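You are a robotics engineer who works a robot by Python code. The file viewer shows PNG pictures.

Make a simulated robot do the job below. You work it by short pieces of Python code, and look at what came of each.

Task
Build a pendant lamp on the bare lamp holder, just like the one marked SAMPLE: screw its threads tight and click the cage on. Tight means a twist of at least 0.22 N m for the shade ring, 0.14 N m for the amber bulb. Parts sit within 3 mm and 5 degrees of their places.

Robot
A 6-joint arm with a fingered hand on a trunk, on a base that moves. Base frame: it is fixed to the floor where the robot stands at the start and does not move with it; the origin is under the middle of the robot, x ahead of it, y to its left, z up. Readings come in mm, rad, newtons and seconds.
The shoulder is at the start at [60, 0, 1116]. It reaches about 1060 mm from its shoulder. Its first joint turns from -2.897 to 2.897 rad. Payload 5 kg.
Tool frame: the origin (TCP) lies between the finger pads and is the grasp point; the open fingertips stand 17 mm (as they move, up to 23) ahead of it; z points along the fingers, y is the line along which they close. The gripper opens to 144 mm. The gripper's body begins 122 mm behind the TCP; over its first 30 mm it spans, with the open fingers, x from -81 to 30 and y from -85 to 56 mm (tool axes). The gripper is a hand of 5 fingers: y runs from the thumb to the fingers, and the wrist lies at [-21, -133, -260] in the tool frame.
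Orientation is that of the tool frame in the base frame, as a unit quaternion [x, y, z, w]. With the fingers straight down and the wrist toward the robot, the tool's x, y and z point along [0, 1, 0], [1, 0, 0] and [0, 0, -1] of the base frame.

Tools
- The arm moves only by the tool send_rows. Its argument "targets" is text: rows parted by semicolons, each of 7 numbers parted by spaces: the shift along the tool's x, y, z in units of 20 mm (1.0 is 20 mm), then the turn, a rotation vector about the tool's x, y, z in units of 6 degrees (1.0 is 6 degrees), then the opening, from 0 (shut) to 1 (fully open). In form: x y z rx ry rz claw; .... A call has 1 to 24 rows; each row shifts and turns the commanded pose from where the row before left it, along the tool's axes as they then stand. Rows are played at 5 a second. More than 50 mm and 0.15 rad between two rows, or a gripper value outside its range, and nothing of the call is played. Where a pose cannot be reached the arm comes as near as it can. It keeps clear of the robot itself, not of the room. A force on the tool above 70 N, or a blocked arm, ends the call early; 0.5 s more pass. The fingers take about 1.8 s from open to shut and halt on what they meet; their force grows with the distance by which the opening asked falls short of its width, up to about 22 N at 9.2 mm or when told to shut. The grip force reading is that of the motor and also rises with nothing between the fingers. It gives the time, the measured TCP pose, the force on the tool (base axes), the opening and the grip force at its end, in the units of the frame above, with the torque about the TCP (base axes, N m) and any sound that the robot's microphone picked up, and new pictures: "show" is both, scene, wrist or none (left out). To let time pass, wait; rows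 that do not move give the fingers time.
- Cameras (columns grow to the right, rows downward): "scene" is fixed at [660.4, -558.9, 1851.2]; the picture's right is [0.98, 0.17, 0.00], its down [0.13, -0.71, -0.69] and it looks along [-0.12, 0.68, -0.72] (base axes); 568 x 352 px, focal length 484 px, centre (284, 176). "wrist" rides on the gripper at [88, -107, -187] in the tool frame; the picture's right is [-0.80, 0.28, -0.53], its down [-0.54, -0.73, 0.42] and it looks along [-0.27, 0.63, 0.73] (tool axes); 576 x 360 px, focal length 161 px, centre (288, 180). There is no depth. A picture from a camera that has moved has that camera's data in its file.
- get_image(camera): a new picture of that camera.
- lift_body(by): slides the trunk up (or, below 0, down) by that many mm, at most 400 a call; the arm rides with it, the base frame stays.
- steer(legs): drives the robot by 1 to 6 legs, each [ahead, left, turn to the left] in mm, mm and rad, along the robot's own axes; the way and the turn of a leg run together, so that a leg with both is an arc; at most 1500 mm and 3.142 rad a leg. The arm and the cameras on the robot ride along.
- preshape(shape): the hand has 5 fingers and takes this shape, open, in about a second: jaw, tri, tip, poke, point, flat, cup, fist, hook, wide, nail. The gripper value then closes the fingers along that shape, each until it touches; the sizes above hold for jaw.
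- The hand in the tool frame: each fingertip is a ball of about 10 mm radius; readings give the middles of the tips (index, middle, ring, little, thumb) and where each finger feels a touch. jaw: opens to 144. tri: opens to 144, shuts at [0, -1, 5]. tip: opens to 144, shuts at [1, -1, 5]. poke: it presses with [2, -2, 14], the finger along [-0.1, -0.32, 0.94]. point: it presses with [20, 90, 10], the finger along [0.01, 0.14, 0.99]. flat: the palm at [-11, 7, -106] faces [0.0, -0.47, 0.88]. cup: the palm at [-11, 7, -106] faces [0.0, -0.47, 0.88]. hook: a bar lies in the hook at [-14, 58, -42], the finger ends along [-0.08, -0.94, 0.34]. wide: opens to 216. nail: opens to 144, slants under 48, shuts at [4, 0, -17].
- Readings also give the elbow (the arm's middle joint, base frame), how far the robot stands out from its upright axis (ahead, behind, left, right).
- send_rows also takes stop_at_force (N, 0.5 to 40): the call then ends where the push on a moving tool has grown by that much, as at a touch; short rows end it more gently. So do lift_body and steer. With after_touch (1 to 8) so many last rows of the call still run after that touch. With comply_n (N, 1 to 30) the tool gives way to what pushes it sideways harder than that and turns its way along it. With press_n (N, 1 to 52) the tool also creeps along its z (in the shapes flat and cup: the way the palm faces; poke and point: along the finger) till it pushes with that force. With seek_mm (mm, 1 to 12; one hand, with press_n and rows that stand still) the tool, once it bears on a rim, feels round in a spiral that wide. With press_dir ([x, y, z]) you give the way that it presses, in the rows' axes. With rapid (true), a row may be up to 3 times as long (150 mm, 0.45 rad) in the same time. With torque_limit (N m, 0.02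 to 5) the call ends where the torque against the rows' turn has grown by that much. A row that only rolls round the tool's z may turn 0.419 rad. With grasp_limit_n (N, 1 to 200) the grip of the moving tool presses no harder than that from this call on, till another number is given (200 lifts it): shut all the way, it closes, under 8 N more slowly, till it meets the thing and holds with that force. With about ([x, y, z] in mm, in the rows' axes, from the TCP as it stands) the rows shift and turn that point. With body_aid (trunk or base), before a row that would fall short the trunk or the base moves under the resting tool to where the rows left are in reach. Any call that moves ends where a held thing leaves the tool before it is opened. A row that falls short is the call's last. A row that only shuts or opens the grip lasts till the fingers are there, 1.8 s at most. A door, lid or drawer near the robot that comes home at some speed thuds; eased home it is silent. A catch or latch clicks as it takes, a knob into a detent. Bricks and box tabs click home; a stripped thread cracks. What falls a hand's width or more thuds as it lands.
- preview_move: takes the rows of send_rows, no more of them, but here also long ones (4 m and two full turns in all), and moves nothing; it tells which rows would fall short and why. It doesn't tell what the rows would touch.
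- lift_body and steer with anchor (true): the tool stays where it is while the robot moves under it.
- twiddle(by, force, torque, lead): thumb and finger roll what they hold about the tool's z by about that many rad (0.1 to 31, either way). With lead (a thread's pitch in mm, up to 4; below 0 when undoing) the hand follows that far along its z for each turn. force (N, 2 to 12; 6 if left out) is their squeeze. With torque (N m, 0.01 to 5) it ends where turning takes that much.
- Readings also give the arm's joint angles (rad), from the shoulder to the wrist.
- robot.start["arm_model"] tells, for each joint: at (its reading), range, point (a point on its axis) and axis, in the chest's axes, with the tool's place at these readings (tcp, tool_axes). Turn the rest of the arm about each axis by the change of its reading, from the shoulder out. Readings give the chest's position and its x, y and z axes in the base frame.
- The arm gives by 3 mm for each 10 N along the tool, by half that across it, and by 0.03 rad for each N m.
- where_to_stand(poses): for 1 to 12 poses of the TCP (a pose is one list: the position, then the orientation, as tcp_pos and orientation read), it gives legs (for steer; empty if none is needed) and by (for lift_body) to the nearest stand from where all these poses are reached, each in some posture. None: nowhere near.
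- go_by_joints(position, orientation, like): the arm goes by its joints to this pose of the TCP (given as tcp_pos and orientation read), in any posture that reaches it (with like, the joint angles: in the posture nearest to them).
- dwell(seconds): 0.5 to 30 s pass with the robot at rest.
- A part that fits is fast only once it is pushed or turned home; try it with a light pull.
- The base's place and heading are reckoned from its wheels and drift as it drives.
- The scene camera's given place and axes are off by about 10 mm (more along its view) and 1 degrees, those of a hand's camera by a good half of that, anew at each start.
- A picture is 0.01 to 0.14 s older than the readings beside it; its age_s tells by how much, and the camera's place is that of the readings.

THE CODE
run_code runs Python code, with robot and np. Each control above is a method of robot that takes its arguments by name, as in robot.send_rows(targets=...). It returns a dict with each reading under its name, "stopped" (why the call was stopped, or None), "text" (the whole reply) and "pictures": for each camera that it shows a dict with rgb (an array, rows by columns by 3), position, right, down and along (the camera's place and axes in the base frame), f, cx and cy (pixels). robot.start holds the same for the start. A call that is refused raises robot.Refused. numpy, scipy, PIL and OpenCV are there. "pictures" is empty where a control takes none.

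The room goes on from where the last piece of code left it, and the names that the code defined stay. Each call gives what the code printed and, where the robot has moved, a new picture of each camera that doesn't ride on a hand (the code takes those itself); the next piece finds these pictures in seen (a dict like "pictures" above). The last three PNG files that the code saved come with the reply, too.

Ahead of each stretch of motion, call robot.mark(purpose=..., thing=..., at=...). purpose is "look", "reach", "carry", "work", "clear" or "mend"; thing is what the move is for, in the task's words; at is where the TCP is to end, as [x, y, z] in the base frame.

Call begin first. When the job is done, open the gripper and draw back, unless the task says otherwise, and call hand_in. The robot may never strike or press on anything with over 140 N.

Request:
begin()

```text
The code runs in /workdir/runs/start0.
clock: 0.0
tcp_pos: [175.3, 496.4, 1130.2]
orientation: [0.707, 0.707, 0.0, 0.0]
ft_force: [-0.5, 0.9, 0.1]
torque: [-0.02, -0.02, -0.01]
width: 143.6
gripper_force: 0.0
shape: jaw
fingertips: [[9.3, 80.7, 4.9], [-15.9, 81.5, 6.4], [-39.6, 82.4, -0.4], [-61.0, 79.9, -26.0], [0.4, -83.0, 2.7]]
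joint angles: [-1.609, 0.082, 0.0, 1.763, -1.154, 1.646, 1.274]
elbow: [57.9, 71.3, 1466.8]
trunk travel left (down, up): [-525.0, 65.0]
robot x, y, heading: [-1.3, -1.1, -0.006]
stands out: [319.0, 319.0, 601.0, 319.0]
chest position: [-0.5, 2.1, 1116.0]
chest axes: [[1.0, 0.0, 0.0003], [0.0, 1.0, -0.0016], [-0.0003, 0.0016, 1.0]]
at 0 s; pictures: scene
```

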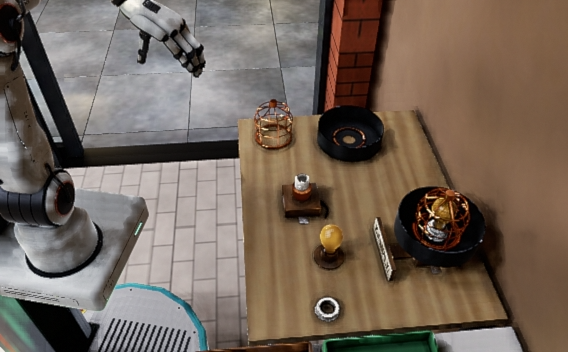

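```python
from PIL import Image
import pprint
s=robot.start
print({k:v for k,v in s.items() if k not in('pictures','text')})
for k,p in s['pictures'].items():
    print(k,{a:b for a,b in p.items() if a!='rgb'})
r=robot.get_image(camera='scene'); sc=r['pictures']['scene']
r=robot.get_image(camera='wrist'); wr=r['pictures']['wrist']
print({a:b for a,b in wr.items() if a!='rgb'})
def up(p,box,f,name):
    im=Image.fromarray(p['rgb'] if isinstance(p,dict) else p)
    if box: im=im.crop(box)
    im=im.resize((int(im.width*f),int(im.height*f)),Image.LANCZOS); im.save(name)
up(sc,(230,80,530,350),4,'a.png')
up(wr,None,2,'b.png')
```

```text
{'stopped': None, 'clock': 0.0, 'tcp_pos': [175.3, 496.4, 1130.2], 'orientation': [0.707, 0.707, 0.0, 0.0], 'ft_force': [-0.5, 0.9, 0.1], 'torque': [-0.02, -0.02, -0.01], 'width': 143.6, 'gripper_force': 0.0, 'shape': 'jaw', 'fingertips': [[9.3, 80.7, 4.9], [-15.9, 81.5, 6.4], [-39.6, 82.4, -0.4], [-61.0, 79.9, -26.0], [0.4, -83.0, 2.7]], 'joint angles': [-1.609, 0.082, 0.0, 1.763, -1.154, 1.646, 1.274], 'elbow': [57.9, 71.3, 1466.8], 'trunk travel left (down, up)': [-525.0, 65.0], 'robot x, y, heading': [-1.3, -1.1, -0.006], 'stands out': [319.0, 319.0, 601.0, 319.0], 'chest position': [-0.5, 2.1, 1116.0], 'chest axes': [[1.0, 0.0, 0.0003], [0.0, 1.0, -0.0016], [-0.0003, 0.0016, 1.0]], 'arm_model': {'at': [-1.61007, 0.08116, 0.0, 1.76278, -1.15366, 1.64637, 1.27409], 'range': [[-2.86234, 2.86234], [-1.46608, 2.05949], [0.0, 0.0], [0.03491, 2.56563], [-2.86234, 2.86234], [-2.86234, 2.86234], [-3.00197, 3.00197]], 'point': [[60.3, -1.6, -171.4], [60.3, -1.8, 0.2], [60.0, 6.6, 106.0], [57.8, 65.3, 349.7], [52.4, 202.1, 352.2], [41.8, 470.7, 277.4], [83.9, 470.8, 221.4]], 'axis': [[-0.0003, 0.0016, -1.0], [-0.9992, -0.0392, 0.0002], [0.0, 0.0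, 0.0], [-0.9992, -0.0392, 0.0002], [-0.0379, 0.9626, -0.2682], [-0.3613, 0.2555, -0.8968], [0.601, 0.002, -0.7993]], 'slides': [False, False, False, False, False, False, False], 'tcp': [174.9, 492.6, 17.1], 'tool_axes': [[0.0001, 1.0, 0.0025], [1.0, -0.0001, -0.0011], [-0.0011, 0.0025, -1.0]]}}
scene {'position': array([ 660.4, -558.9, 1851.2]), 'right': array([0.9848, 0.1735, 0.    ]), 'down': array([ 0.1253, -0.7111, -0.6919]), 'along': array([-0.12  ,  0.6814, -0.722 ]), 'f': 483.6, 'cx': 284.0, 'cy': 176.0, 'age_s': 0.082}
wrist {'position': array([  67.9,  583.9, 1317.9]), 'right': array([ 0.2827, -0.7967,  0.5342]), 'down': array([-0.7259, -0.5417, -0.4237]), 'along': array([ 0.6269, -0.268 , -0.7315]), 'f': 161.4, 'cx': 288.0, 'cy': 180.0, 'age_s': 0.092}
{'position': array([  67.9,  583.9, 1317.9]), 'right': array([ 0.2827, -0.7967,  0.5342]), 'down': array([-0.7259, -0.5417, -0.4237]), 'along': array([ 0.6269, -0.268 , -0.7315]), 'f': 161.4, 'cx': 288.0, 'cy': 180.0, 'age_s': 0.092}
at 0 s; pictures: a.png, b.png
```

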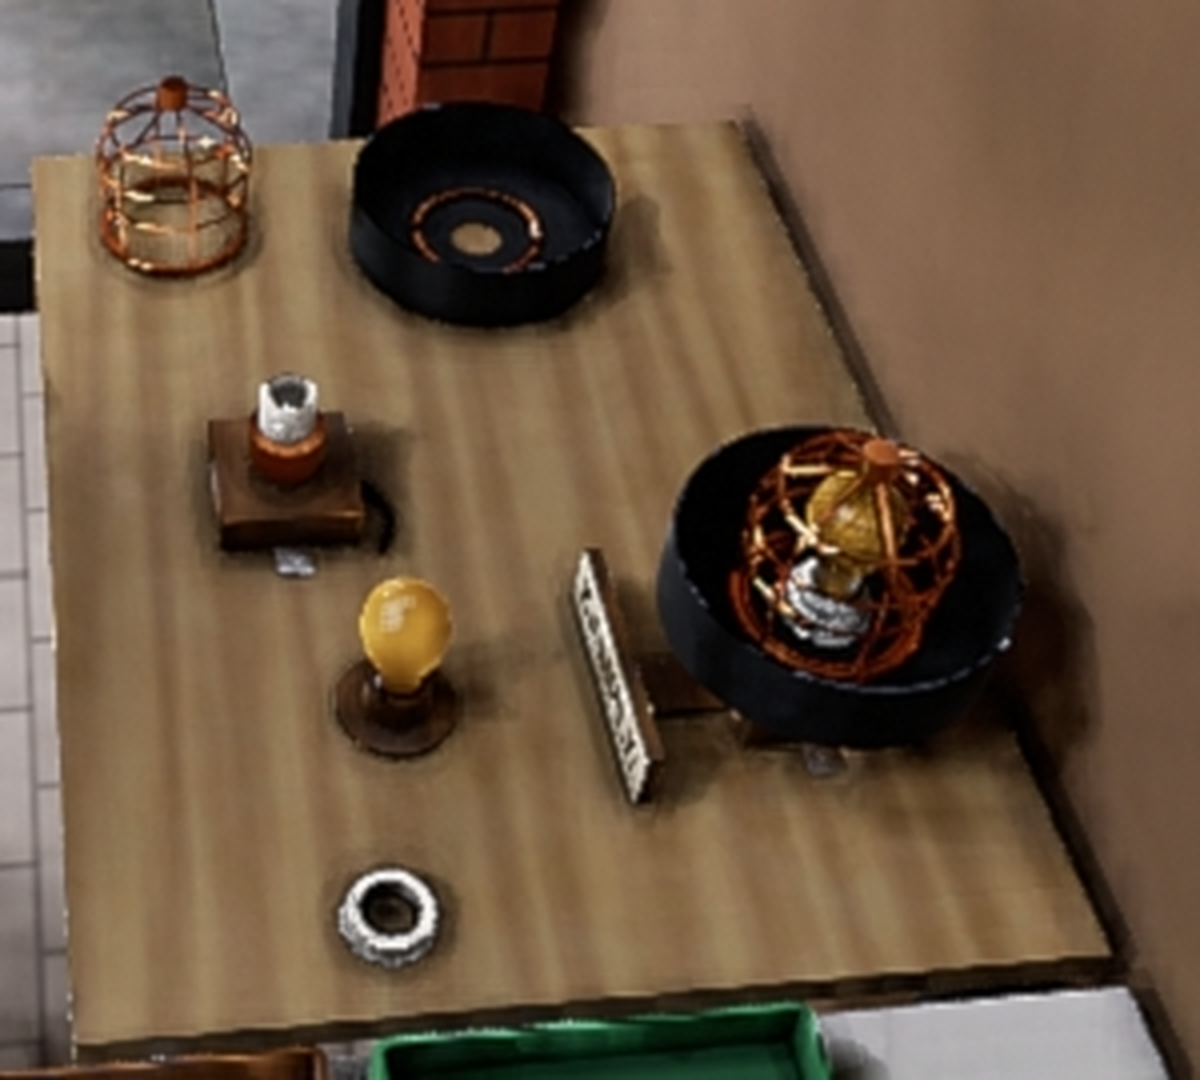

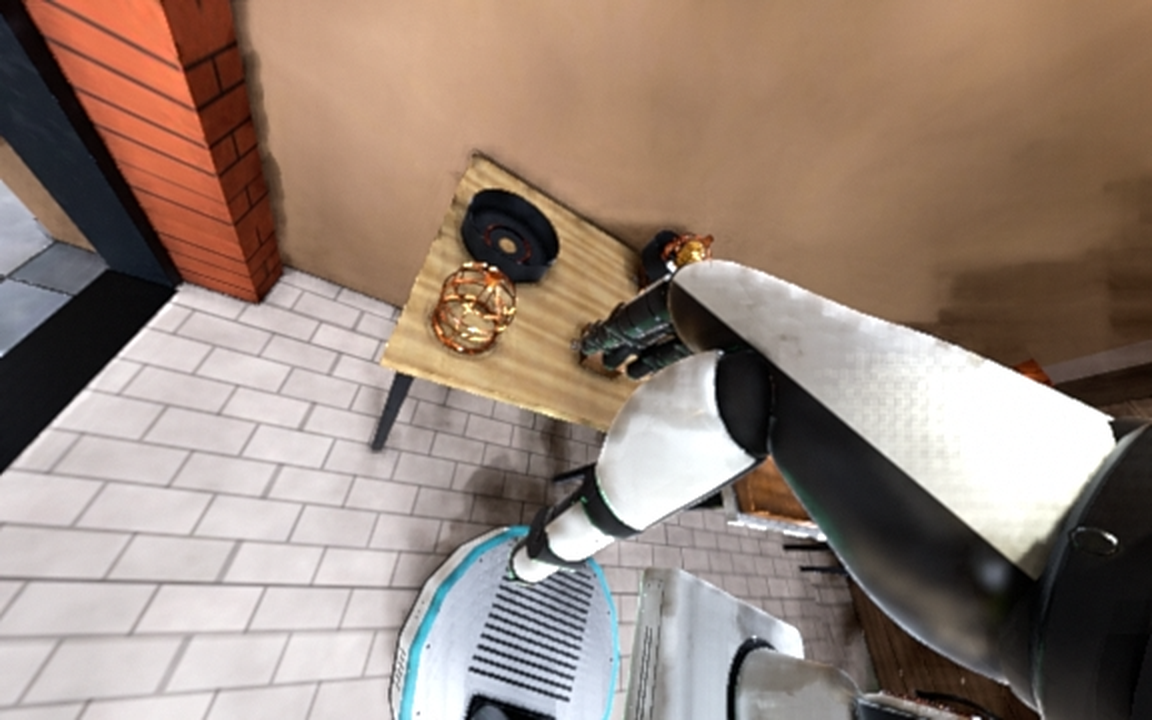

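```python
def avg(cam,n=8):
    ps=[robot.get_image(camera=cam)['pictures'][cam] for i in range(n)]
    p=dict(ps[-1]); p['rgb']=np.clip(np.mean([q['rgb'].astype(float) for q in ps],0)+.5,0,255).astype(np.uint8); return p
sc0=avg('scene',8); wr0=avg('wrist',6)
def upg(p,box,f,name,gamma=1.0,grid=10):
    from PIL import ImageDraw
    a=p['rgb'] if isinstance(p,dict) else p
    a=(255*(a/255.)**gamma).astype(np.uint8)
    im=Image.fromarray(a).crop(box); im=im.resize((im.width*f,im.height*f),Image.BICUBIC)
    d=ImageDraw.Draw(im)
    if grid:
        for x in range((box[0]//grid+1)*grid,box[2],grid):
            X=(x-box[0]+.5)*f; d.line([(X,0),(X,8)],fill=(0,255,255)); d.text((X+2,8),str(x),fill=(0,255,255))
        for y in range((box[1]//grid+1)*grid,box[3],grid):
            Y=(y-box[1]+.5)*f; d.line([(0,Y),(8,Y)],fill=(0,255,255)); d.text((10,Y-4),str(y),fill=(0,255,255))
    if name: im.save(name)
    return im
upg(sc0,(360,170,500,300),8,'a.png',0.7)
upg(sc0,(240,90,400,230),8,'b.png',0.7)
upg(wr0,(180,65,370,225),6,'c.png',0.7)
```

```text
at 0 s; pictures: a.png, b.png, c.png
```

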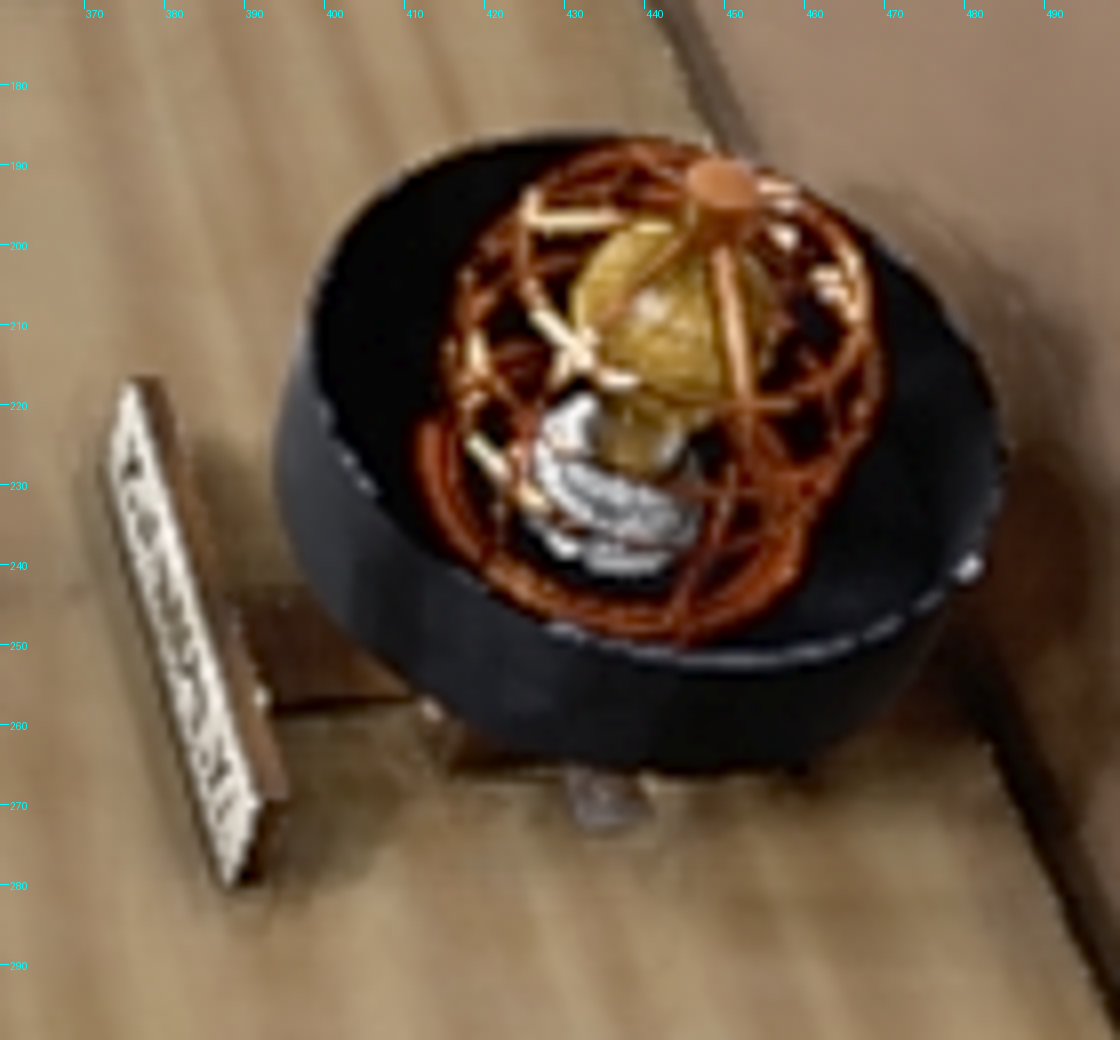

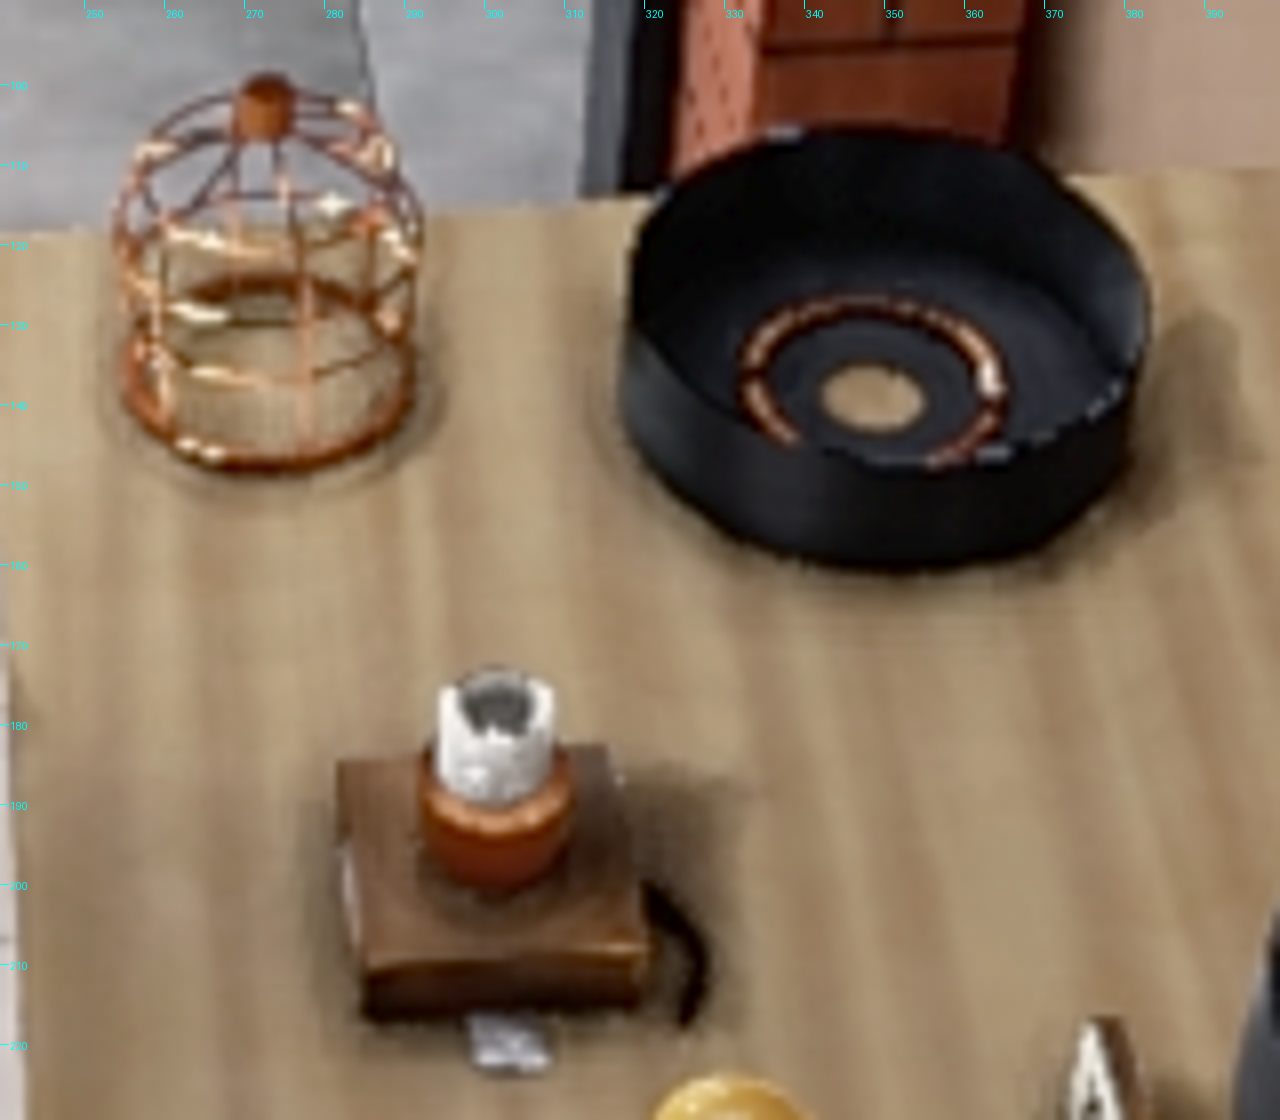

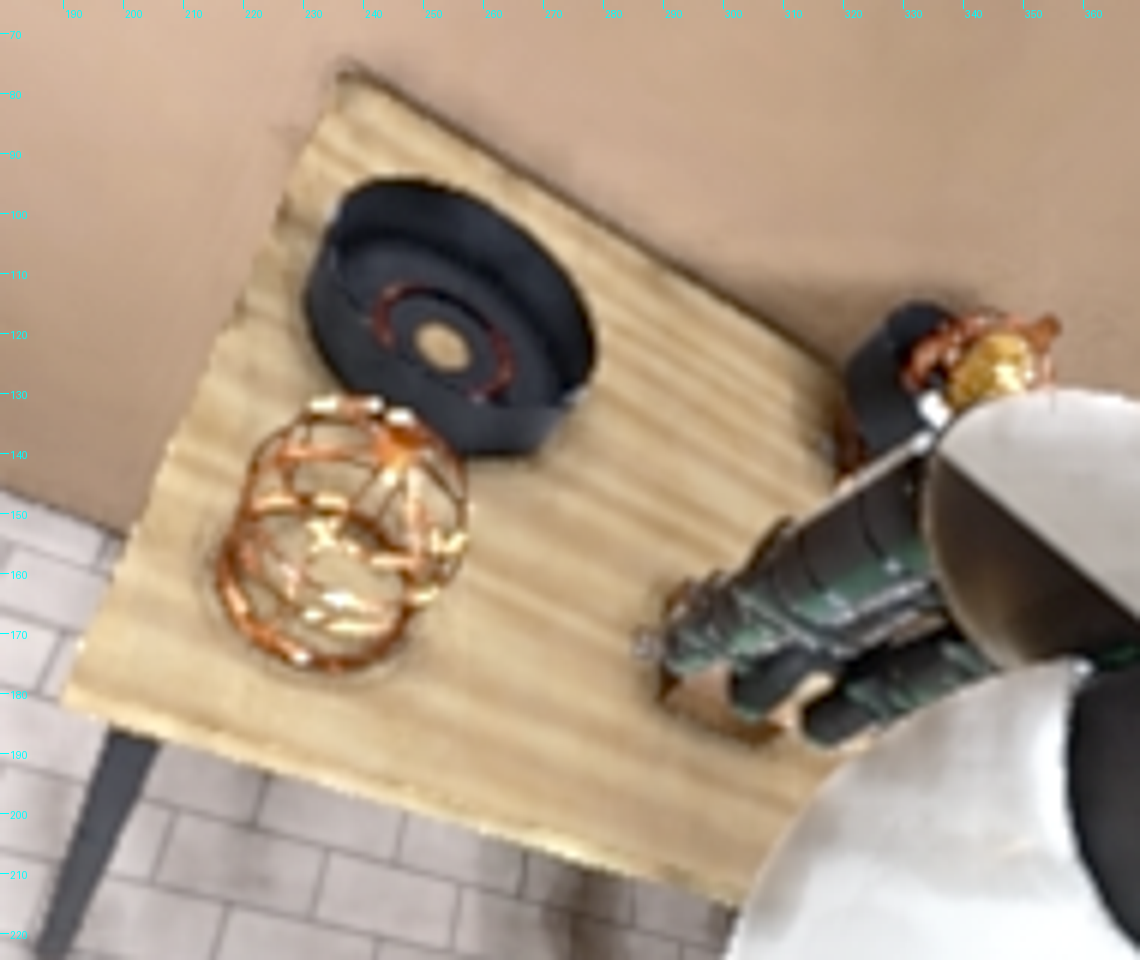

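```python
def ray(p,u,v):
    d=np.array(p['along'])+np.array(p['right'])*(u-p['cx'])/p['f']+np.array(p['down'])*(v-p['cy'])/p['f']
    return np.array(p['position'],float),d/np.linalg.norm(d)
def onz(p,u,v,z):
    o,d=ray(p,u,v); return o+d*(z-o[2])/d[2]
def proj(p,X):
    X=np.asarray(X,float)-p['position']; z=X@p['along']
    return np.stack([p['cx']+p['f']*(X@p['right'])/z,p['cy']+p['f']*(X@p['down'])/z],-1)
def tri(obs):
    A=np.zeros((3,3));b=np.zeros(3);L=[]
    for p,u,v in obs:
        o,d=ray(p,u,v);M=np.eye(3)-np.outer(d,d);A+=M;b+=M@o;L.append((M,o))
    X=np.linalg.solve(A,b); return X.round(1),[round(float(np.linalg.norm(M@(X-o))),1) for M,o in L]
for n,a,b in [('hole',(348.6,139.1),(253.3,121.8)),('corner near',(238.3,119),(190,181.5)),('corner far',(415,110),(236.5,76.5)),('knob',(272.7,100.5),(245.5,138)),('cagebase',(273,136),(232.3,161.5)),('sampleknob',(449.7,192.3),(355,118.5))]:
    print(n,tri([(sc0,a[0]+.5,a[1]+.5),(wr0,b[0]+.5,b[1]+.5)]))
upg(sc0,(280,160,400,340),6,'a.png',0.7)
```

```text
hole (array([671. , 646.7, 799.7]), [11.7, 11.7])
corner near (array([287.3, 684.3, 789.5]), [4.0, 4.0])
corner far (array([886. , 848.4, 792.3]), [10.9, 10.9])
knob (array([424.6, 617.7, 941.5]), [7.9, 7.9])
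cagebase (array([425.4, 616.9, 797.4]), [9.5, 9.5])
sampleknob (array([ 913.9,  248.3, 1021.8]), [8.8, 8.8])
at 0 s; pictures: a.png
```

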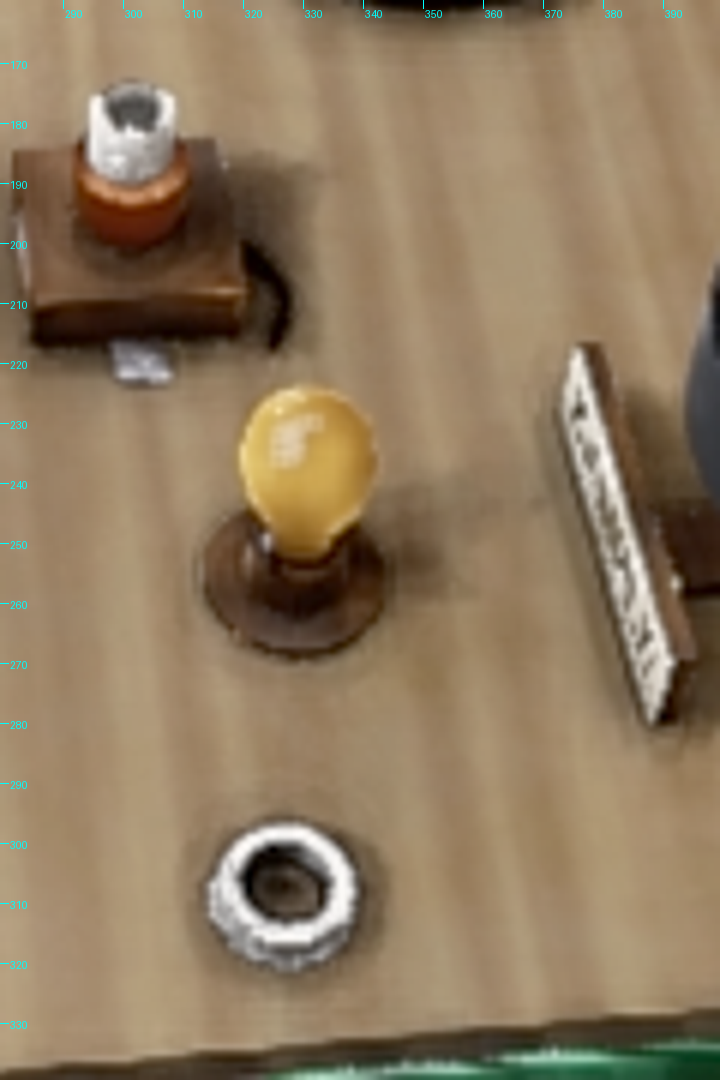

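```python
ZT=795
def P(u,v,z,p=None): return onz(p or sc0,u+.5,v+.5,z).round(1)
print('table',P(238.3,119,ZT),P(415,110,ZT),P(249,341,ZT),P(508,319,ZT))
print('shade hole',P(348.6,139.1,ZT),P(342,139.1,ZT),P(355.3,139.1,ZT))
print('cage base',P(273,136,ZT+3),P(254.3,136,ZT+3),P(291.5,136,ZT+3))
print('block bottom',P(285,217,ZT),P(319.5,215,ZT))
for h in (20,25,30,35): print('block top',h,P(285,209.8,ZT+h),P(320.3,207.5,ZT+h),P(281.3,184.3,ZT+h),P(315.5,182.5,ZT+h))
for h in (80,90,100,110,120): print('holder top',h,P(301.4,177.5,ZT+h),P(294,177.5,ZT+h),P(308.8,177.5,ZT+h))
print('bulb stand',P(328.5,256,ZT+4),P(313,256,ZT+4),P(344,256,ZT+4))
for h in (70,80,90,100): print('bulb',h,P(331,235,ZT+h),P(319,235,ZT+h),P(342.5,235,ZT+h))
for h in (10,20,30): print('ring',h,P(327,306.3,ZT+h),P(315,306.3,ZT+h),P(339,306.3,ZT+h))
for h in (50,60,70,80):print('shade rim',h,P(350.7,126,ZT+h),P(318.3,127,ZT+h),P(383.3,127,ZT+h))
```

```text
table [287.  673.7 795. ] [880.3 827.8 795. ] [498.1 -90.  795. ] [1086.8   68.6  795. ]
shade hole [665.3 636.6 795. ] [644.2 632.9 795. ] [686.9 640.4 795. ]
cage base [420.5 605.4 798. ] [360.2 594.8 798. ] [480.1 615.9 798. ]
block bottom [516.9 280.4 795. ] [610.9 304.3 795. ]
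block top 20 [515.2 289.7 815. ] [610.8 315.  815. ] [488.  382.9 815. ] [585.3 407.3 815. ]
block top 25 [515.9 285.6 820. ] [611.  310.8 820. ] [488.9 378.4 820. ] [585.7 402.7 820. ]
block top 30 [516.6 281.5 825. ] [611.3 306.6 825. ] [489.7 373.8 825. ] [586.1 398.  825. ]
block top 35 [517.3 277.5 830. ] [611.5 302.4 830. ] [490.5 369.3 830. ] [586.4 393.3 830. ]
holder top 80 [548.6 363.5 875. ] [528.3 359.9 875. ] [568.9 367.  875. ]
holder top 90 [549.7 354.  885. ] [529.6 350.5 885. ] [569.8 357.5 885. ]
holder top 100 [550.9 344.6 895. ] [531.  341.1 895. ] [570.7 348.1 895. ]
holder top 110 [552.  335.1 905. ] [532.3 331.6 905. ] [571.7 338.6 905. ]
holder top 120 [553.2 325.7 915. ] [533.7 322.2 915. ] [572.6 329.1 915. ]
bulb stand [651. 169. 799.] [611.3 162.  799. ] [690.6 176.  799. ]
bulb 70 [650.8 187.6 865. ] [620.9 182.3 865. ] [679.4 192.6 865. ]
bulb 80 [650.9 180.  875. ] [621.3 174.8 875. ] [679.2 185.  875. ]
bulb 90 [651.  172.5 885. ] [621.7 167.3 885. ] [679.  177.4 885. ]
bulb 100 [651.1 164.9 895. ] [622.1 159.8 895. ] [678.8 169.8 895. ]
ring 10 [663.2  21.9 805. ] [635.1  16.9 805. ] [691.4  26.8 805. ]
ring 20 [663.2  16.3 815. ] [635.4  11.4 815. ] [691.1  21.2 815. ]
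ring 30 [663.2  10.8 825. ] [635.6   5.9 825. ] [690.8  15.6 825. ]
shade rim 50 [666.6 643.7 845. ] [565.3 620.9 845. ] [769.4 656.8 845. ]
shade rim 60 [666.6 631.8 855. ] [566.2 609.2 855. ] [768.3 644.8 855. ]
shade rim 70 [666.5 619.8 865. ] [567.2 597.4 865. ] [767.2 632.7 865. ]
shade rim 80 [666.4 607.9 875. ] [568.1 585.7 875. ] [766.1 620.6 875. ]
at 0 s; pictures: none, as the robot has not moved
```

```python
from scipy.spatial.transform import Rotation as Rot, Slerp
import cv2
R0=Rot.from_quat([0.70710678,0.70710678,0,0])
def Ry(deg): return Rot.from_euler('z',deg,degrees=True)*R0
last=dict(robot.start)
def pose(): return np.array(last['tcp_pos'],float),Rot.from_quat(last['orientation'])
def rows_from(poses,claws,p0=None,r0=None):
    if p0 is None: p0,r0=pose()
    out=[]
    for (p,r),c in zip(poses,claws):
        d=r0.inv().apply(np.array(p)-p0)/20; w=np.degrees((r0.inv()*r).as_rotvec())/6
        out.append(' '.join('%.4f'%v for v in [*d,*w,c])); p0,r0=np.array(p,float),r
    return '; '.join(out)
for nm,p,y in [('shade',(665,637,815),45),('shade hi',(665,637,950),45),('holder',(551,340,880),35),('holder hi',(551,340,1120),35),('ring',(663,16,805),20),('ring35',(663,16,805),35),('bulb',(651,169,890),35),('cage',(421,610,932),45)]:
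    r=robot.preview_move(targets=rows_from([(p,Ry(y))],[1]))
    print(nm,r['text'])
print(robot.where_to_stand(poses=[[665,637,815,*Ry(45).as_quat()],[551,340,880,*Ry(35).as_quat()],[663,16,805,*Ry(20).as_quat()]])['text'])
```

```text
shade every row is in reach
fingertips at the last pose, as now bent (base frame): [[715.0, 699.0, 811.0], [733.0, 682.0, 810.0], [750.0, 667.0, 816.0], [764.0, 649.0, 842.0], [605.0, 577.0, 813.0]]
shade hi every row is in reach
fingertips at the last pose, as now bent (base frame): [[715.0, 699.0, 946.0], [733.0, 682.0, 945.0], [750.0, 667.0, 951.0], [764.0, 649.0, 977.0], [605.0, 577.0, 948.0]]
holder every row is in reach
fingertips at the last pose, as now bent (base frame): [[611.0, 393.0, 876.0], [626.0, 373.0, 875.0], [640.0, 354.0, 881.0], [651.0, 335.0, 907.0], [482.0, 291.0, 878.0]]
holder hi every row is in reach
fingertips at the last pose, as now bent (base frame): [[611.0, 393.0, 1116.0], [627.0, 373.0, 1115.0], [641.0, 354.0, 1121.0], [651.0, 335.0, 1147.0], [482.0, 291.0, 1118.0]]
ring would fall short: row 1 (row 1: the arm can't take that pose from this posture; short by 210.0 mm and 0.105 rad; another posture of the arm reaches the last pose; with body_aid the robot looks for a place from which the rows are in reach)
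fingertips at the last pose, as now bent (base frame): [[735.0, 51.0, 801.0], [744.0, 28.0, 800.0], [753.0, 7.0, 806.0], [758.0, -15.0, 832.0], [584.0, -14.0, 803.0]]
ring35 every row is in reach
fingertips at the last pose, as now bent (base frame): [[723.0, 69.0, 801.0], [738.0, 49.0, 800.0], [752.0, 30.0, 806.0], [762.0, 11.0, 832.0], [594.0, -33.0, 803.0]]
bulb every row is in reach
fingertips at the last pose, as now bent (base frame): [[711.0, 222.0, 886.0], [726.0, 202.0, 885.0], [740.0, 183.0, 891.0], [751.0, 164.0, 917.0], [582.0, 120.0, 888.0]]
cage every row is in reach
fingertips at the last pose, as now bent (base frame): [[471.0, 672.0, 928.0], [489.0, 655.0, 927.0], [506.0, 640.0, 933.0], [520.0, 622.0, 959.0], [361.0, 550.0, 930.0]]
legs: [[75.0, 150.0, 0.0]]
by: 0.0
at 0 s; pictures: scene
```

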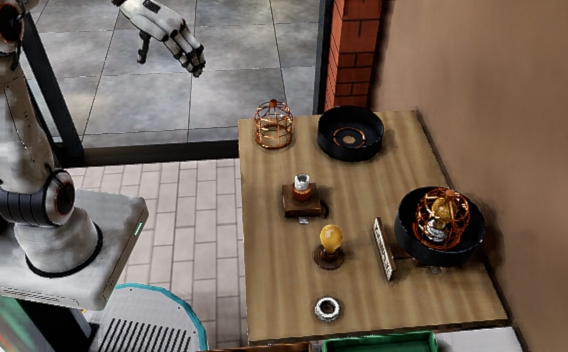

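```python
from scipy.optimize import least_squares
am=robot.start['arm_model']
q0=np.array(am['at']);AX=np.array(am['axis']);PT=np.array(am['point']);RG=np.array(am['range'])
TA=np.array(am['tool_axes']).T
def fk(q,chest=None):
    p=np.array(am['tcp'],float);R=TA.copy()
    for i in range(6,-1,-1):
        if i==2: continue
        Ri=Rot.from_rotvec(AX[i]/np.linalg.norm(AX[i])*(q[i]-q0[i])).as_matrix()
        p=PT[i]+Ri@(p-PT[i]);R=Ri@R
    C=np.array(last['chest axes']).T
    return np.array(last['chest position'] if chest is None else chest)+C@p,Rot.from_matrix(C@R)
idx=[0,1,3,4,5,6]
def ik(p,r,qi,chest=None):
    def f(x):
        q=np.zeros(7);q[idx]=x;pp,rr=fk(q,chest);return np.r_[pp-p,300*(rr*r.inv()).as_rotvec()]
    s=least_squares(f,np.array(qi)[idx]);q=np.zeros(7);q[idx]=s.x
    return q,np.linalg.norm(s.fun),np.linalg.svd(s.jac)[1][-1]
def interp(pa,ra,pb,rb,n):
    sl=Slerp([0,1],Rot.concatenate([ra,rb]))
    return [(np.array(pa)+(np.array(pb)-np.array(pa))*t,sl(t)) for t in np.linspace(0,1,n+1)[1:]]
def track(wps,q=None):
    q=np.array(last['joint angles']) if q is None else q
    p,r=pose()
    for nm,pb,y in wps:
        mn=1e9
        for pp,rr in interp(p,r,pb,Ry(y),10):
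            q,e,sv=ik(pp,rr,q);mn=min(mn,sv)
        print(nm,y,q.round(2),round(e,1),round(sv),round(mn));p,r=np.array(pb,float),Ry(y)
print(fk(np.array(last['joint angles']))[0])
for y in (20,35,50,65):
    track([('shade hi',(665,637,950),y),('shade',(665,637,815),y),('holder hi',(551,340,950),y),('holder',(551,340,880),y),('ring',(663,16,805),y),('bulb',(651,169,890),y),('holder',(551,340,1120),y),('cage',(421,610,932),y)])
    print()
```

```text
[ 175.02526571  494.63453784 1131.91834518]
shade hi 20 [-0.86  1.15  0.    0.55 -0.67  1.05  0.39] 0.0 35 35
shade 20 [-0.86  1.29  0.    0.62 -0.69  0.82  0.58] 0.0 41 37
holder hi 20 [-0.63  0.25  0.    2.03 -0.72  0.33  0.77] 0.0 39 39
holder 20 [-0.63  0.39  0.    2.06 -1.23  0.21  1.34] 0.0 23 23
ring 20 [ 0.1   0.59  0.    1.97 -4.73  0.31  4.2 ] 0.0 31 5
bulb 20 [-0.21  0.41  0.    1.99 -5.66  0.15  5.48] 0.0 18 17
holder 20 [-0.63  0.06  0.    1.82 -6.76  0.76  6.54] 0.0 84 22
cage 20 [-1.15  0.6   0.    1.55 -7.26  0.77  7.44] 0.0 80 79

shade hi 35 [-0.82  1.1   0.    0.65 -0.42  0.9   0.06] 0.0 44 44
shade 35 [-0.82  1.25  0.    0.7  -0.4   0.66  0.19] 0.0 50 46
holder hi 35 [-0.56  0.26  0.    2.02  0.09  0.25 -0.25] 0.0 31 30
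holder 35 [-0.56  0.39  0.    2.05  0.51  0.07 -0.59] 0.0 9 9
ring 35 [ 0.15  0.64  0.    1.88  1.18  0.52 -2.07] 0.0 53 10
bulb 35 [-0.15  0.44  0.    1.93  0.93  0.37 -1.47] 0.0 40 40
holder 35 [-0.56  0.06  0.    1.81 -0.13  0.72 -0.27] 0.0 81 41
cage 35 [-1.1   0.56  0.    1.62 -0.82  0.54  0.89] 0.0 61 60

shade hi 50 [-0.77  1.12  0.    0.6  -0.15  0.9  -0.38] 0.0 40 40
shade 50 [-0.77  1.27  0.    0.66 -0.06  0.66 -0.35] 0.0 47 42
holder hi 50 [-0.49  0.29  0.    1.98  0.63  0.4  -1.11] 0.0 46 41
holder 50 [-0.49  0.42  0.    2.01  1.07  0.29 -1.52] 0.0 31 31
ring 50 [ 0.19  0.7   0.    1.77  0.91  0.73 -2.16] 0.0 76 35
bulb 50 [-0.1   0.5   0.    1.85  0.84  0.61 -1.75] 0.0 66 66
holder 50 [-0.49  0.1   0.    1.77  0.15  0.81 -0.81] 0.0 90 67
cage 50 [-1.04  0.54  0.    1.65 -0.41  0.38  0.33] 0.0 47 47

shade hi 65 [-0.73  1.29  0.    0.3  -0.02  1.13 -0.81] 0.0 10 10
shade 65 [-0.73  1.38  0.    0.45  0.14  0.86 -0.83] 0.0 26 17
holder hi 65 [-0.43  0.34  0.    1.9   0.7   0.63 -1.54] 0.0 70 56
holder 65 [-0.43  0.46  0.    1.93  0.95  0.53 -1.77] 0.0 57 57
ring 65 [ 0.2   0.77  0.    1.64  0.69  0.95 -2.28] 0.0 95 61
bulb 65 [-0.07  0.57  0.    1.73  0.7   0.84 -1.96] 0.0 90 90
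holder 65 [-0.43  0.16  0.    1.7   0.29  0.98 -1.24] 0.0 104 91
cage 65 [-0.98  0.56  0.    1.62  0.2   0.39 -0.5 ] 0.0 49 49
at 0 s; pictures: none, as the robot has not moved
```

```python
from scipy.interpolate import CubicSpline, PchipInterpolator
views={}
CMD=[None]
def keep(r):
    global last
    last=dict(last); last.update({k:v for k,v in r.items() if k!='pictures'}); return r
def brief(r,keys=('stopped','tcp_pos','ft_force','torque','width','gripper_force')):
    p,rr=pose(); e=(rr*R0.inv()).as_euler('xyz',degrees=True)
    print({k:r.get(k) for k in keys},'rpy',e.round(2))
def path(wps,rb,step=35,p0=None,r0=None,rstep=0.11,nmin=2):
    if p0 is None: p0,r0=pose()
    pts=np.array([p0]+[np.array(w,float) for w in wps])
    s=np.r_[0,np.cumsum(np.maximum(np.linalg.norm(np.diff(pts,axis=0),axis=1),1e-3))]
    cs=PchipInterpolator(s,pts,axis=0)
    ss=np.linspace(0,s[-1],400);dense=cs(ss);L=np.r_[0,np.cumsum(np.linalg.norm(np.diff(dense,axis=0),axis=1))]+np.linspace(0,1e-6,400)
    ang=(r0.inv()*rb).magnitude()
    n=max(nmin,int(np.ceil(max(L[-1]/step,ang/rstep)*1.3)))
    t=(np.arange(n)+.5)/n; v=np.minimum(1,np.minimum(t,1-t)/0.22+0.05); u=np.cumsum(v)/v.sum()
    sl=Slerp([0,1],Rot.concatenate([r0,rb]))
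    return [(cs(np.interp(x*L[-1],L,ss)),sl(min(x,1))) for x in u]
def go(wps,rb,claw,claw0=None,step=35,hold=0,nmin=2,**kw):
    ps=path(wps,rb,step,nmin=nmin)
    cl=[claw]*len(ps) if claw0 is None else list(np.linspace(claw0,claw,len(ps)+1)[1:])
    ps+= [ps[-1]]*hold; cl+=[claw]*hold
    assert len(ps)<=24,len(ps)
    r=keep(robot.send_rows(targets=rows_from(ps,cl),**kw)); brief(r); return r
def snap(name,n=4,scene=False):
    w=avg('wrist',n); w['tcp']=pose(); w['tips']=last['fingertips']; views[name]=w
    if scene:
        s=avg('scene',n); s['tcp']=pose(); s['tips']=last['fingertips']; views[name+'_s']=s
    return w
wr0['tcp']=pose(); wr0['tips']=last['fingertips']; views['w0']=wr0
sc0['tcp']=pose(); sc0['tips']=last['fingertips']; views['w0_s']=sc0
robot.mark(purpose='reach',thing='shade',at=[665,637,815])
r=go([(500,580,1030)],Ry(40),1)
w=snap('w1',scene=True)
upg(w,(0,0,576,360),2,'a.png',0.8,grid=50)
```

```text
{'stopped': None, 'tcp_pos': [502.1, 580.7, 1031.0], 'ft_force': [-0.2, 0.1, -0.3], 'torque': [-0.02, 0.02, 0.01], 'width': 143.7, 'gripper_force': 0.0} rpy [-0.05  0.1  39.95]
at 4 s; pictures: scene, a.png
```

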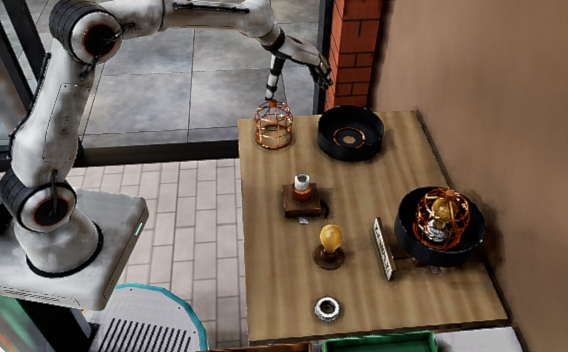

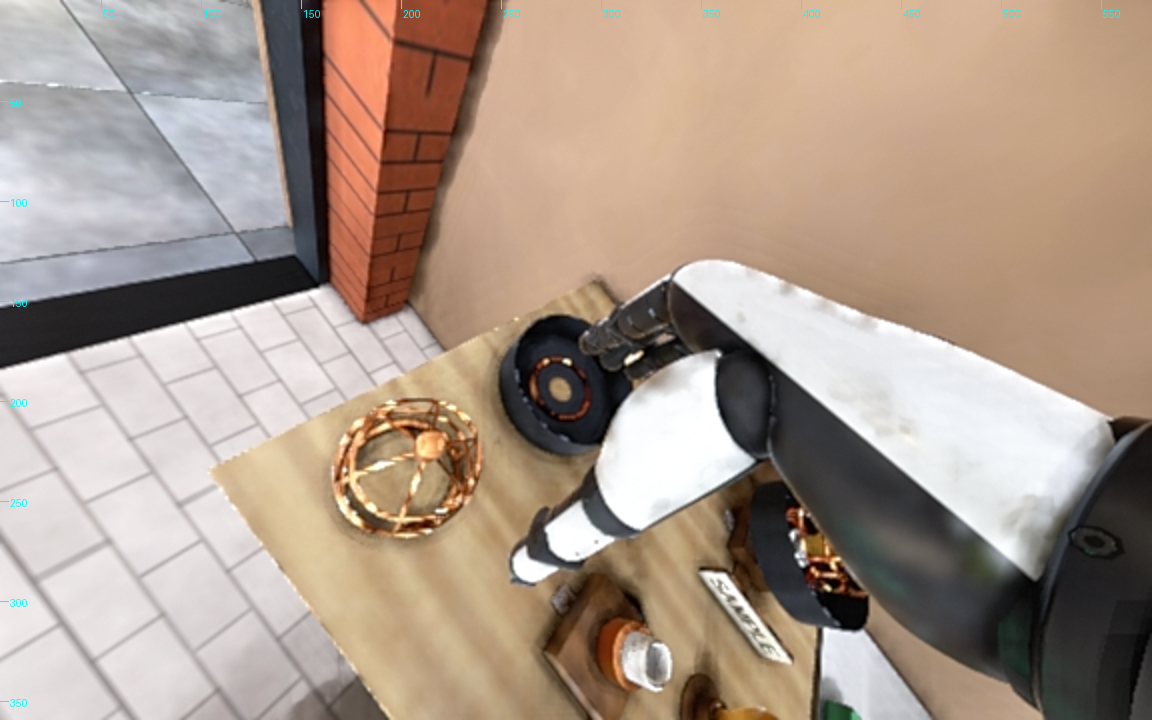

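```python
upg(w,(150,145,330,280),7,'a.png',0.7)
upg(w,(260,270,410,360),8,'b.png',0.8)
upg(views['w1_s'],(240,20,400,170),7,'c.png',0.7)
print(last['text'])
```

```text
clock: 3.6
tcp_pos: [502.1, 580.7, 1031.0]
orientation: [0.423, 0.906, -0.001, 0.0]
ft_force: [-0.2, 0.1, -0.3]
torque: [-0.02, 0.02, 0.01]
width: 143.7
gripper_force: 0.0
shape: jaw
fingertips: [[9.3, 80.7, 4.9], [-15.9, 81.5, 6.4], [-39.6, 82.4, -0.4], [-61.0, 79.9, -26.0], [0.4, -83.0, 2.7]]
joint angles: [-0.935, 0.476, 0.0, 1.48, -0.435, 0.658, 0.248]
elbow: [174.7, 158.8, 1414.5]
joints allow a turn about the tool's z of: [1.396, -1.571]
trunk travel left (down, up): [-525.0, 65.0]
robot x, y, heading: [-1.3, -1.1, -0.006]
stands out: [616.0, 319.0, 655.0, 319.0]
chest position: [-0.2, 3.4, 1115.3]
chest axes: [[1.0, 0.0, -0.0007], [0.0, 1.0, -0.0019], [0.0007, 0.0019, 1.0]]
at 4 s; pictures: a.png, b.png, c.png
```

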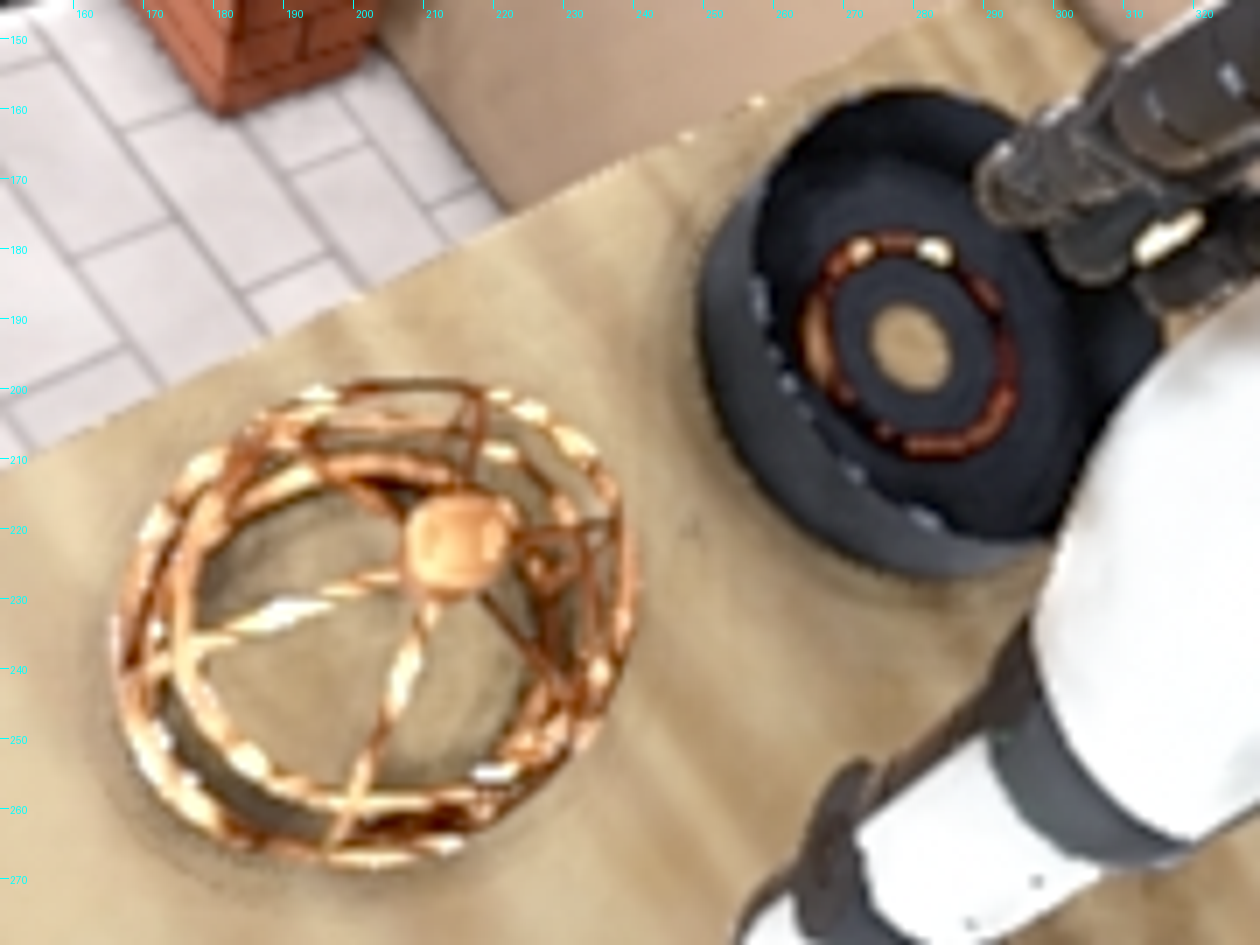

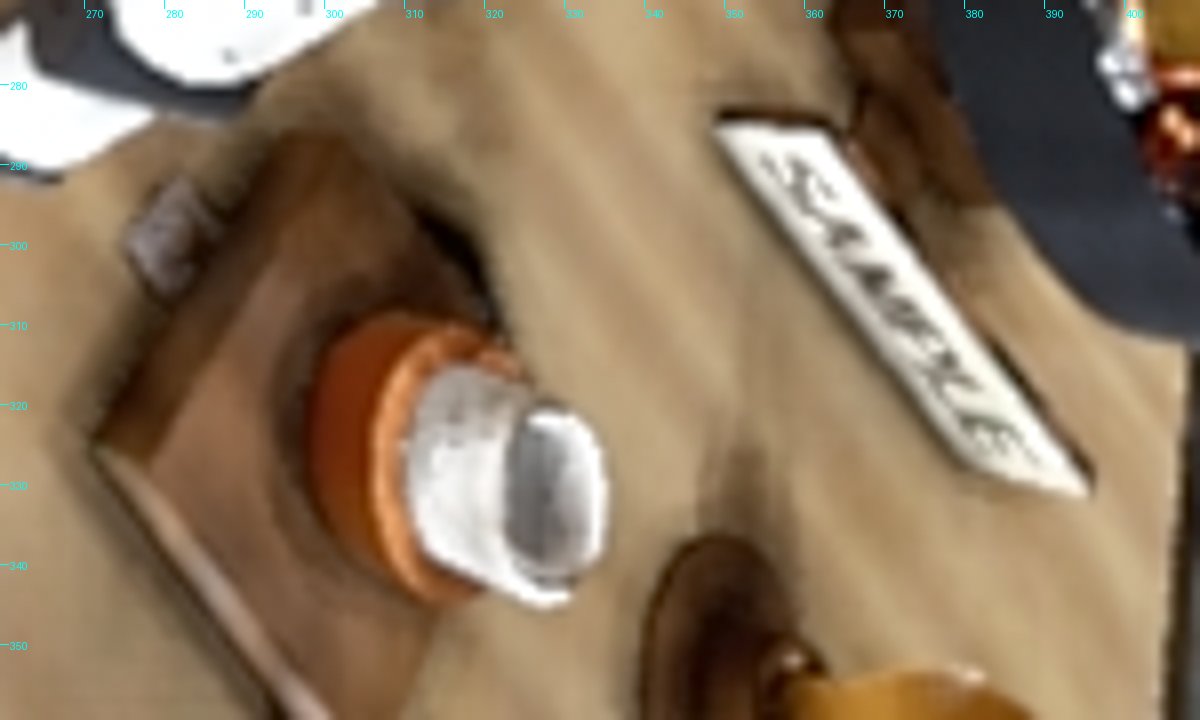

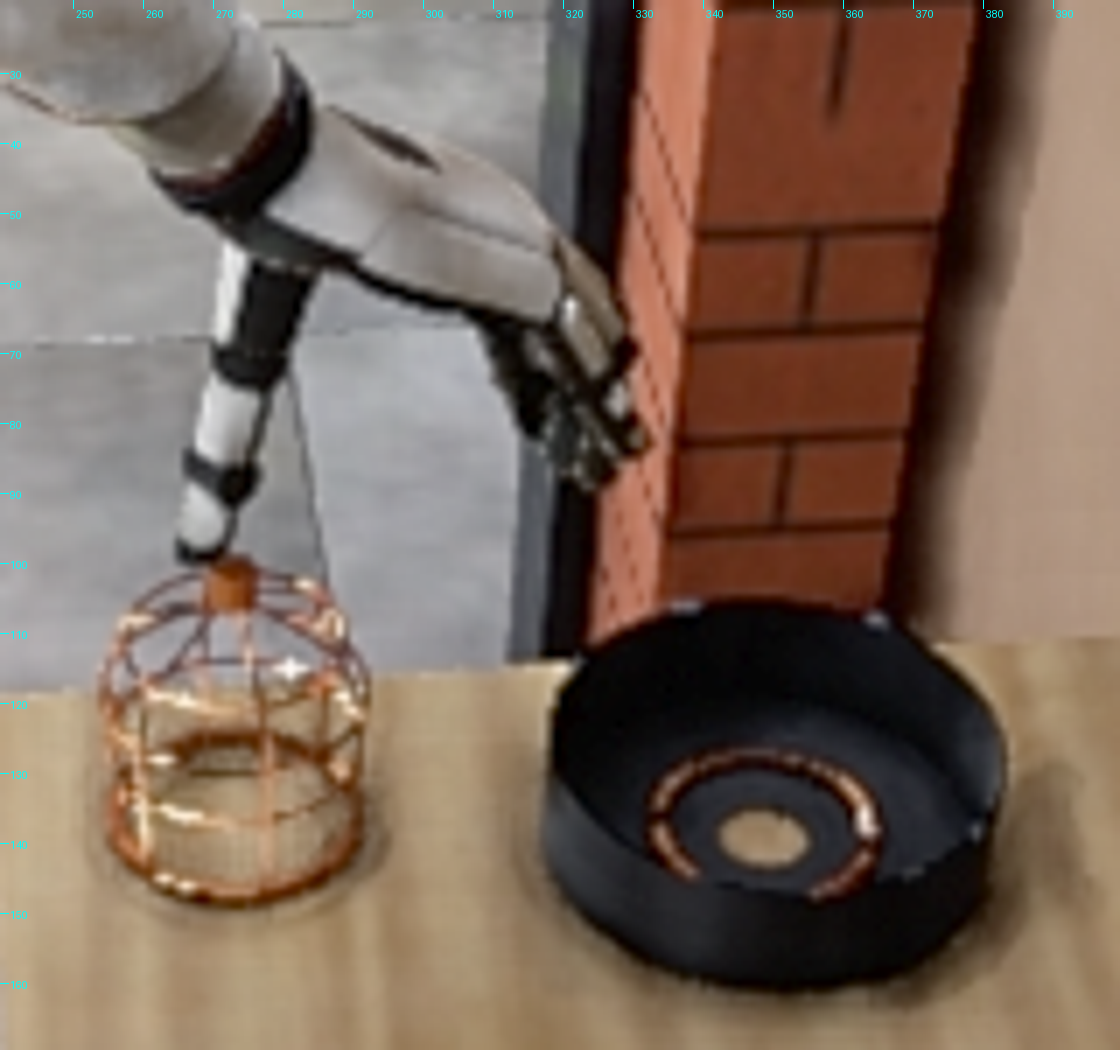

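```python
def sheet(items,name,half=12,f=10,gamma=0.7,cols=5):
    from PIL import ImageDraw
    W=2*half*f; rows=(len(items)+cols-1)//cols
    S=Image.new('RGB',(W*min(cols,len(items)),W*rows))
    for i,(vn,u,v,lab) in enumerate(items):
        p=views[vn]; x0,y0=int(round(u))-half,int(round(v))-half
        im=upg(p,(x0,y0,x0+2*half,y0+2*half),f,None,gamma,grid=5); d=ImageDraw.Draw(im)
        X,Y=(u-x0+.5)*f,(v-y0+.5)*f
        d.ellipse([X-2,Y-2,X+2,Y+2],fill=(0,255,0)); d.text((30,W-14),vn+' '+lab,fill=(255,255,0))
        S.paste(im,((i%cols)*W,(i//cols)*W))
    S.save(name)
OBS={'hole':{'w0_s':(348.6,139.1),'w0':(253.3,121.8),'w1':(279.6,194.1)},
'c_nl':{'w0_s':(238.3,119),'w0':(190,181.5),'w1':(104.5,234)},
'c_fl':{'w0_s':(415,110),'w0':(236.5,76.5),'w1':(298,140)},
'knob':{'w0_s':(272.7,100.5),'w0':(245.5,138),'w1':(215,221.5)},
'htop':{'w0_s':(301.4,177.5),'w1':(329,332)},
'blk_nl':{'w0_s':(281.3,184.3),'w1':(278,327.5)},
'pillar':{'w0':(130.5,151),'w1':(181.5,161)},
'sg_tl':{'w0_s':(375.5,217),'w1':(363,285.5)},
'sg_tr':{'w0_s':(391.8,269.5),'w1':(395.7,331.3)},
'sg_br':{'w0_s':(388.2,280),'w1':(380.5,328.5)},
}
sheet([(vn,u,v,k) for k,o in OBS.items() for vn,(u,v) in o.items()],'a.png')
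for k,o in OBS.items(): print(k,tri([(views[vn],u+.5,v+.5) for vn,(u,v) in o.items()]))
def tipsw(v):
    p,r=v['tcp']; return p+r.apply(np.array(v['tips']))
for vn in ('w0','w1','w0_s','w1_s'): print(vn,(proj(views[vn],tipsw(views[vn]))-.5).round(1).tolist())
```

```text
hole (array([672.9, 649.1, 799.9]), [14.1, 9.3, 5.0])
c_nl (array([288.5, 688. , 787.1]), [6.0, 3.3, 4.4])
c_fl (array([887.4, 849.1, 795.7]), [14.3, 7.6, 7.0])
knob (array([427.6, 619. , 941. ]), [10.3, 5.8, 4.8])
htop (array([558.7, 341. , 904.3]), [8.0, 8.0])
blk_nl (array([497.5, 376.7, 826.4]), [8.4, 8.4])
pillar (array([ 580.7, 1228. ,   61.8]), [0.5, 0.5])
sg_tl (array([770. , 291.9, 845.8]), [11.5, 11.5])
sg_tr (array([814. , 131.7, 843.4]), [7.9, 7.9])
sg_br (array([812.1, 130.4, 796.2]), [7.1, 7.1])
w0 [[294.8, 172.2], [305.5, 180.1], [318.0, 185.3], [337.2, 187.1], [264.4, 279.4]]
w1 [[295.0, 173.1], [305.6, 180.9], [318.1, 186.1], [337.2, 187.9], [264.8, 279.5]]
w0_s [[203.9, 61.7], [201.6, 67.5], [199.0, 70.3], [194.3, 66.4], [144.6, 56.9]]
w1_s [[319.9, 75.7], [324.8, 80.4], [329.7, 82.5], [333.8, 79.0], [272.7, 93.3]]
at 4 s; pictures: a.png
```

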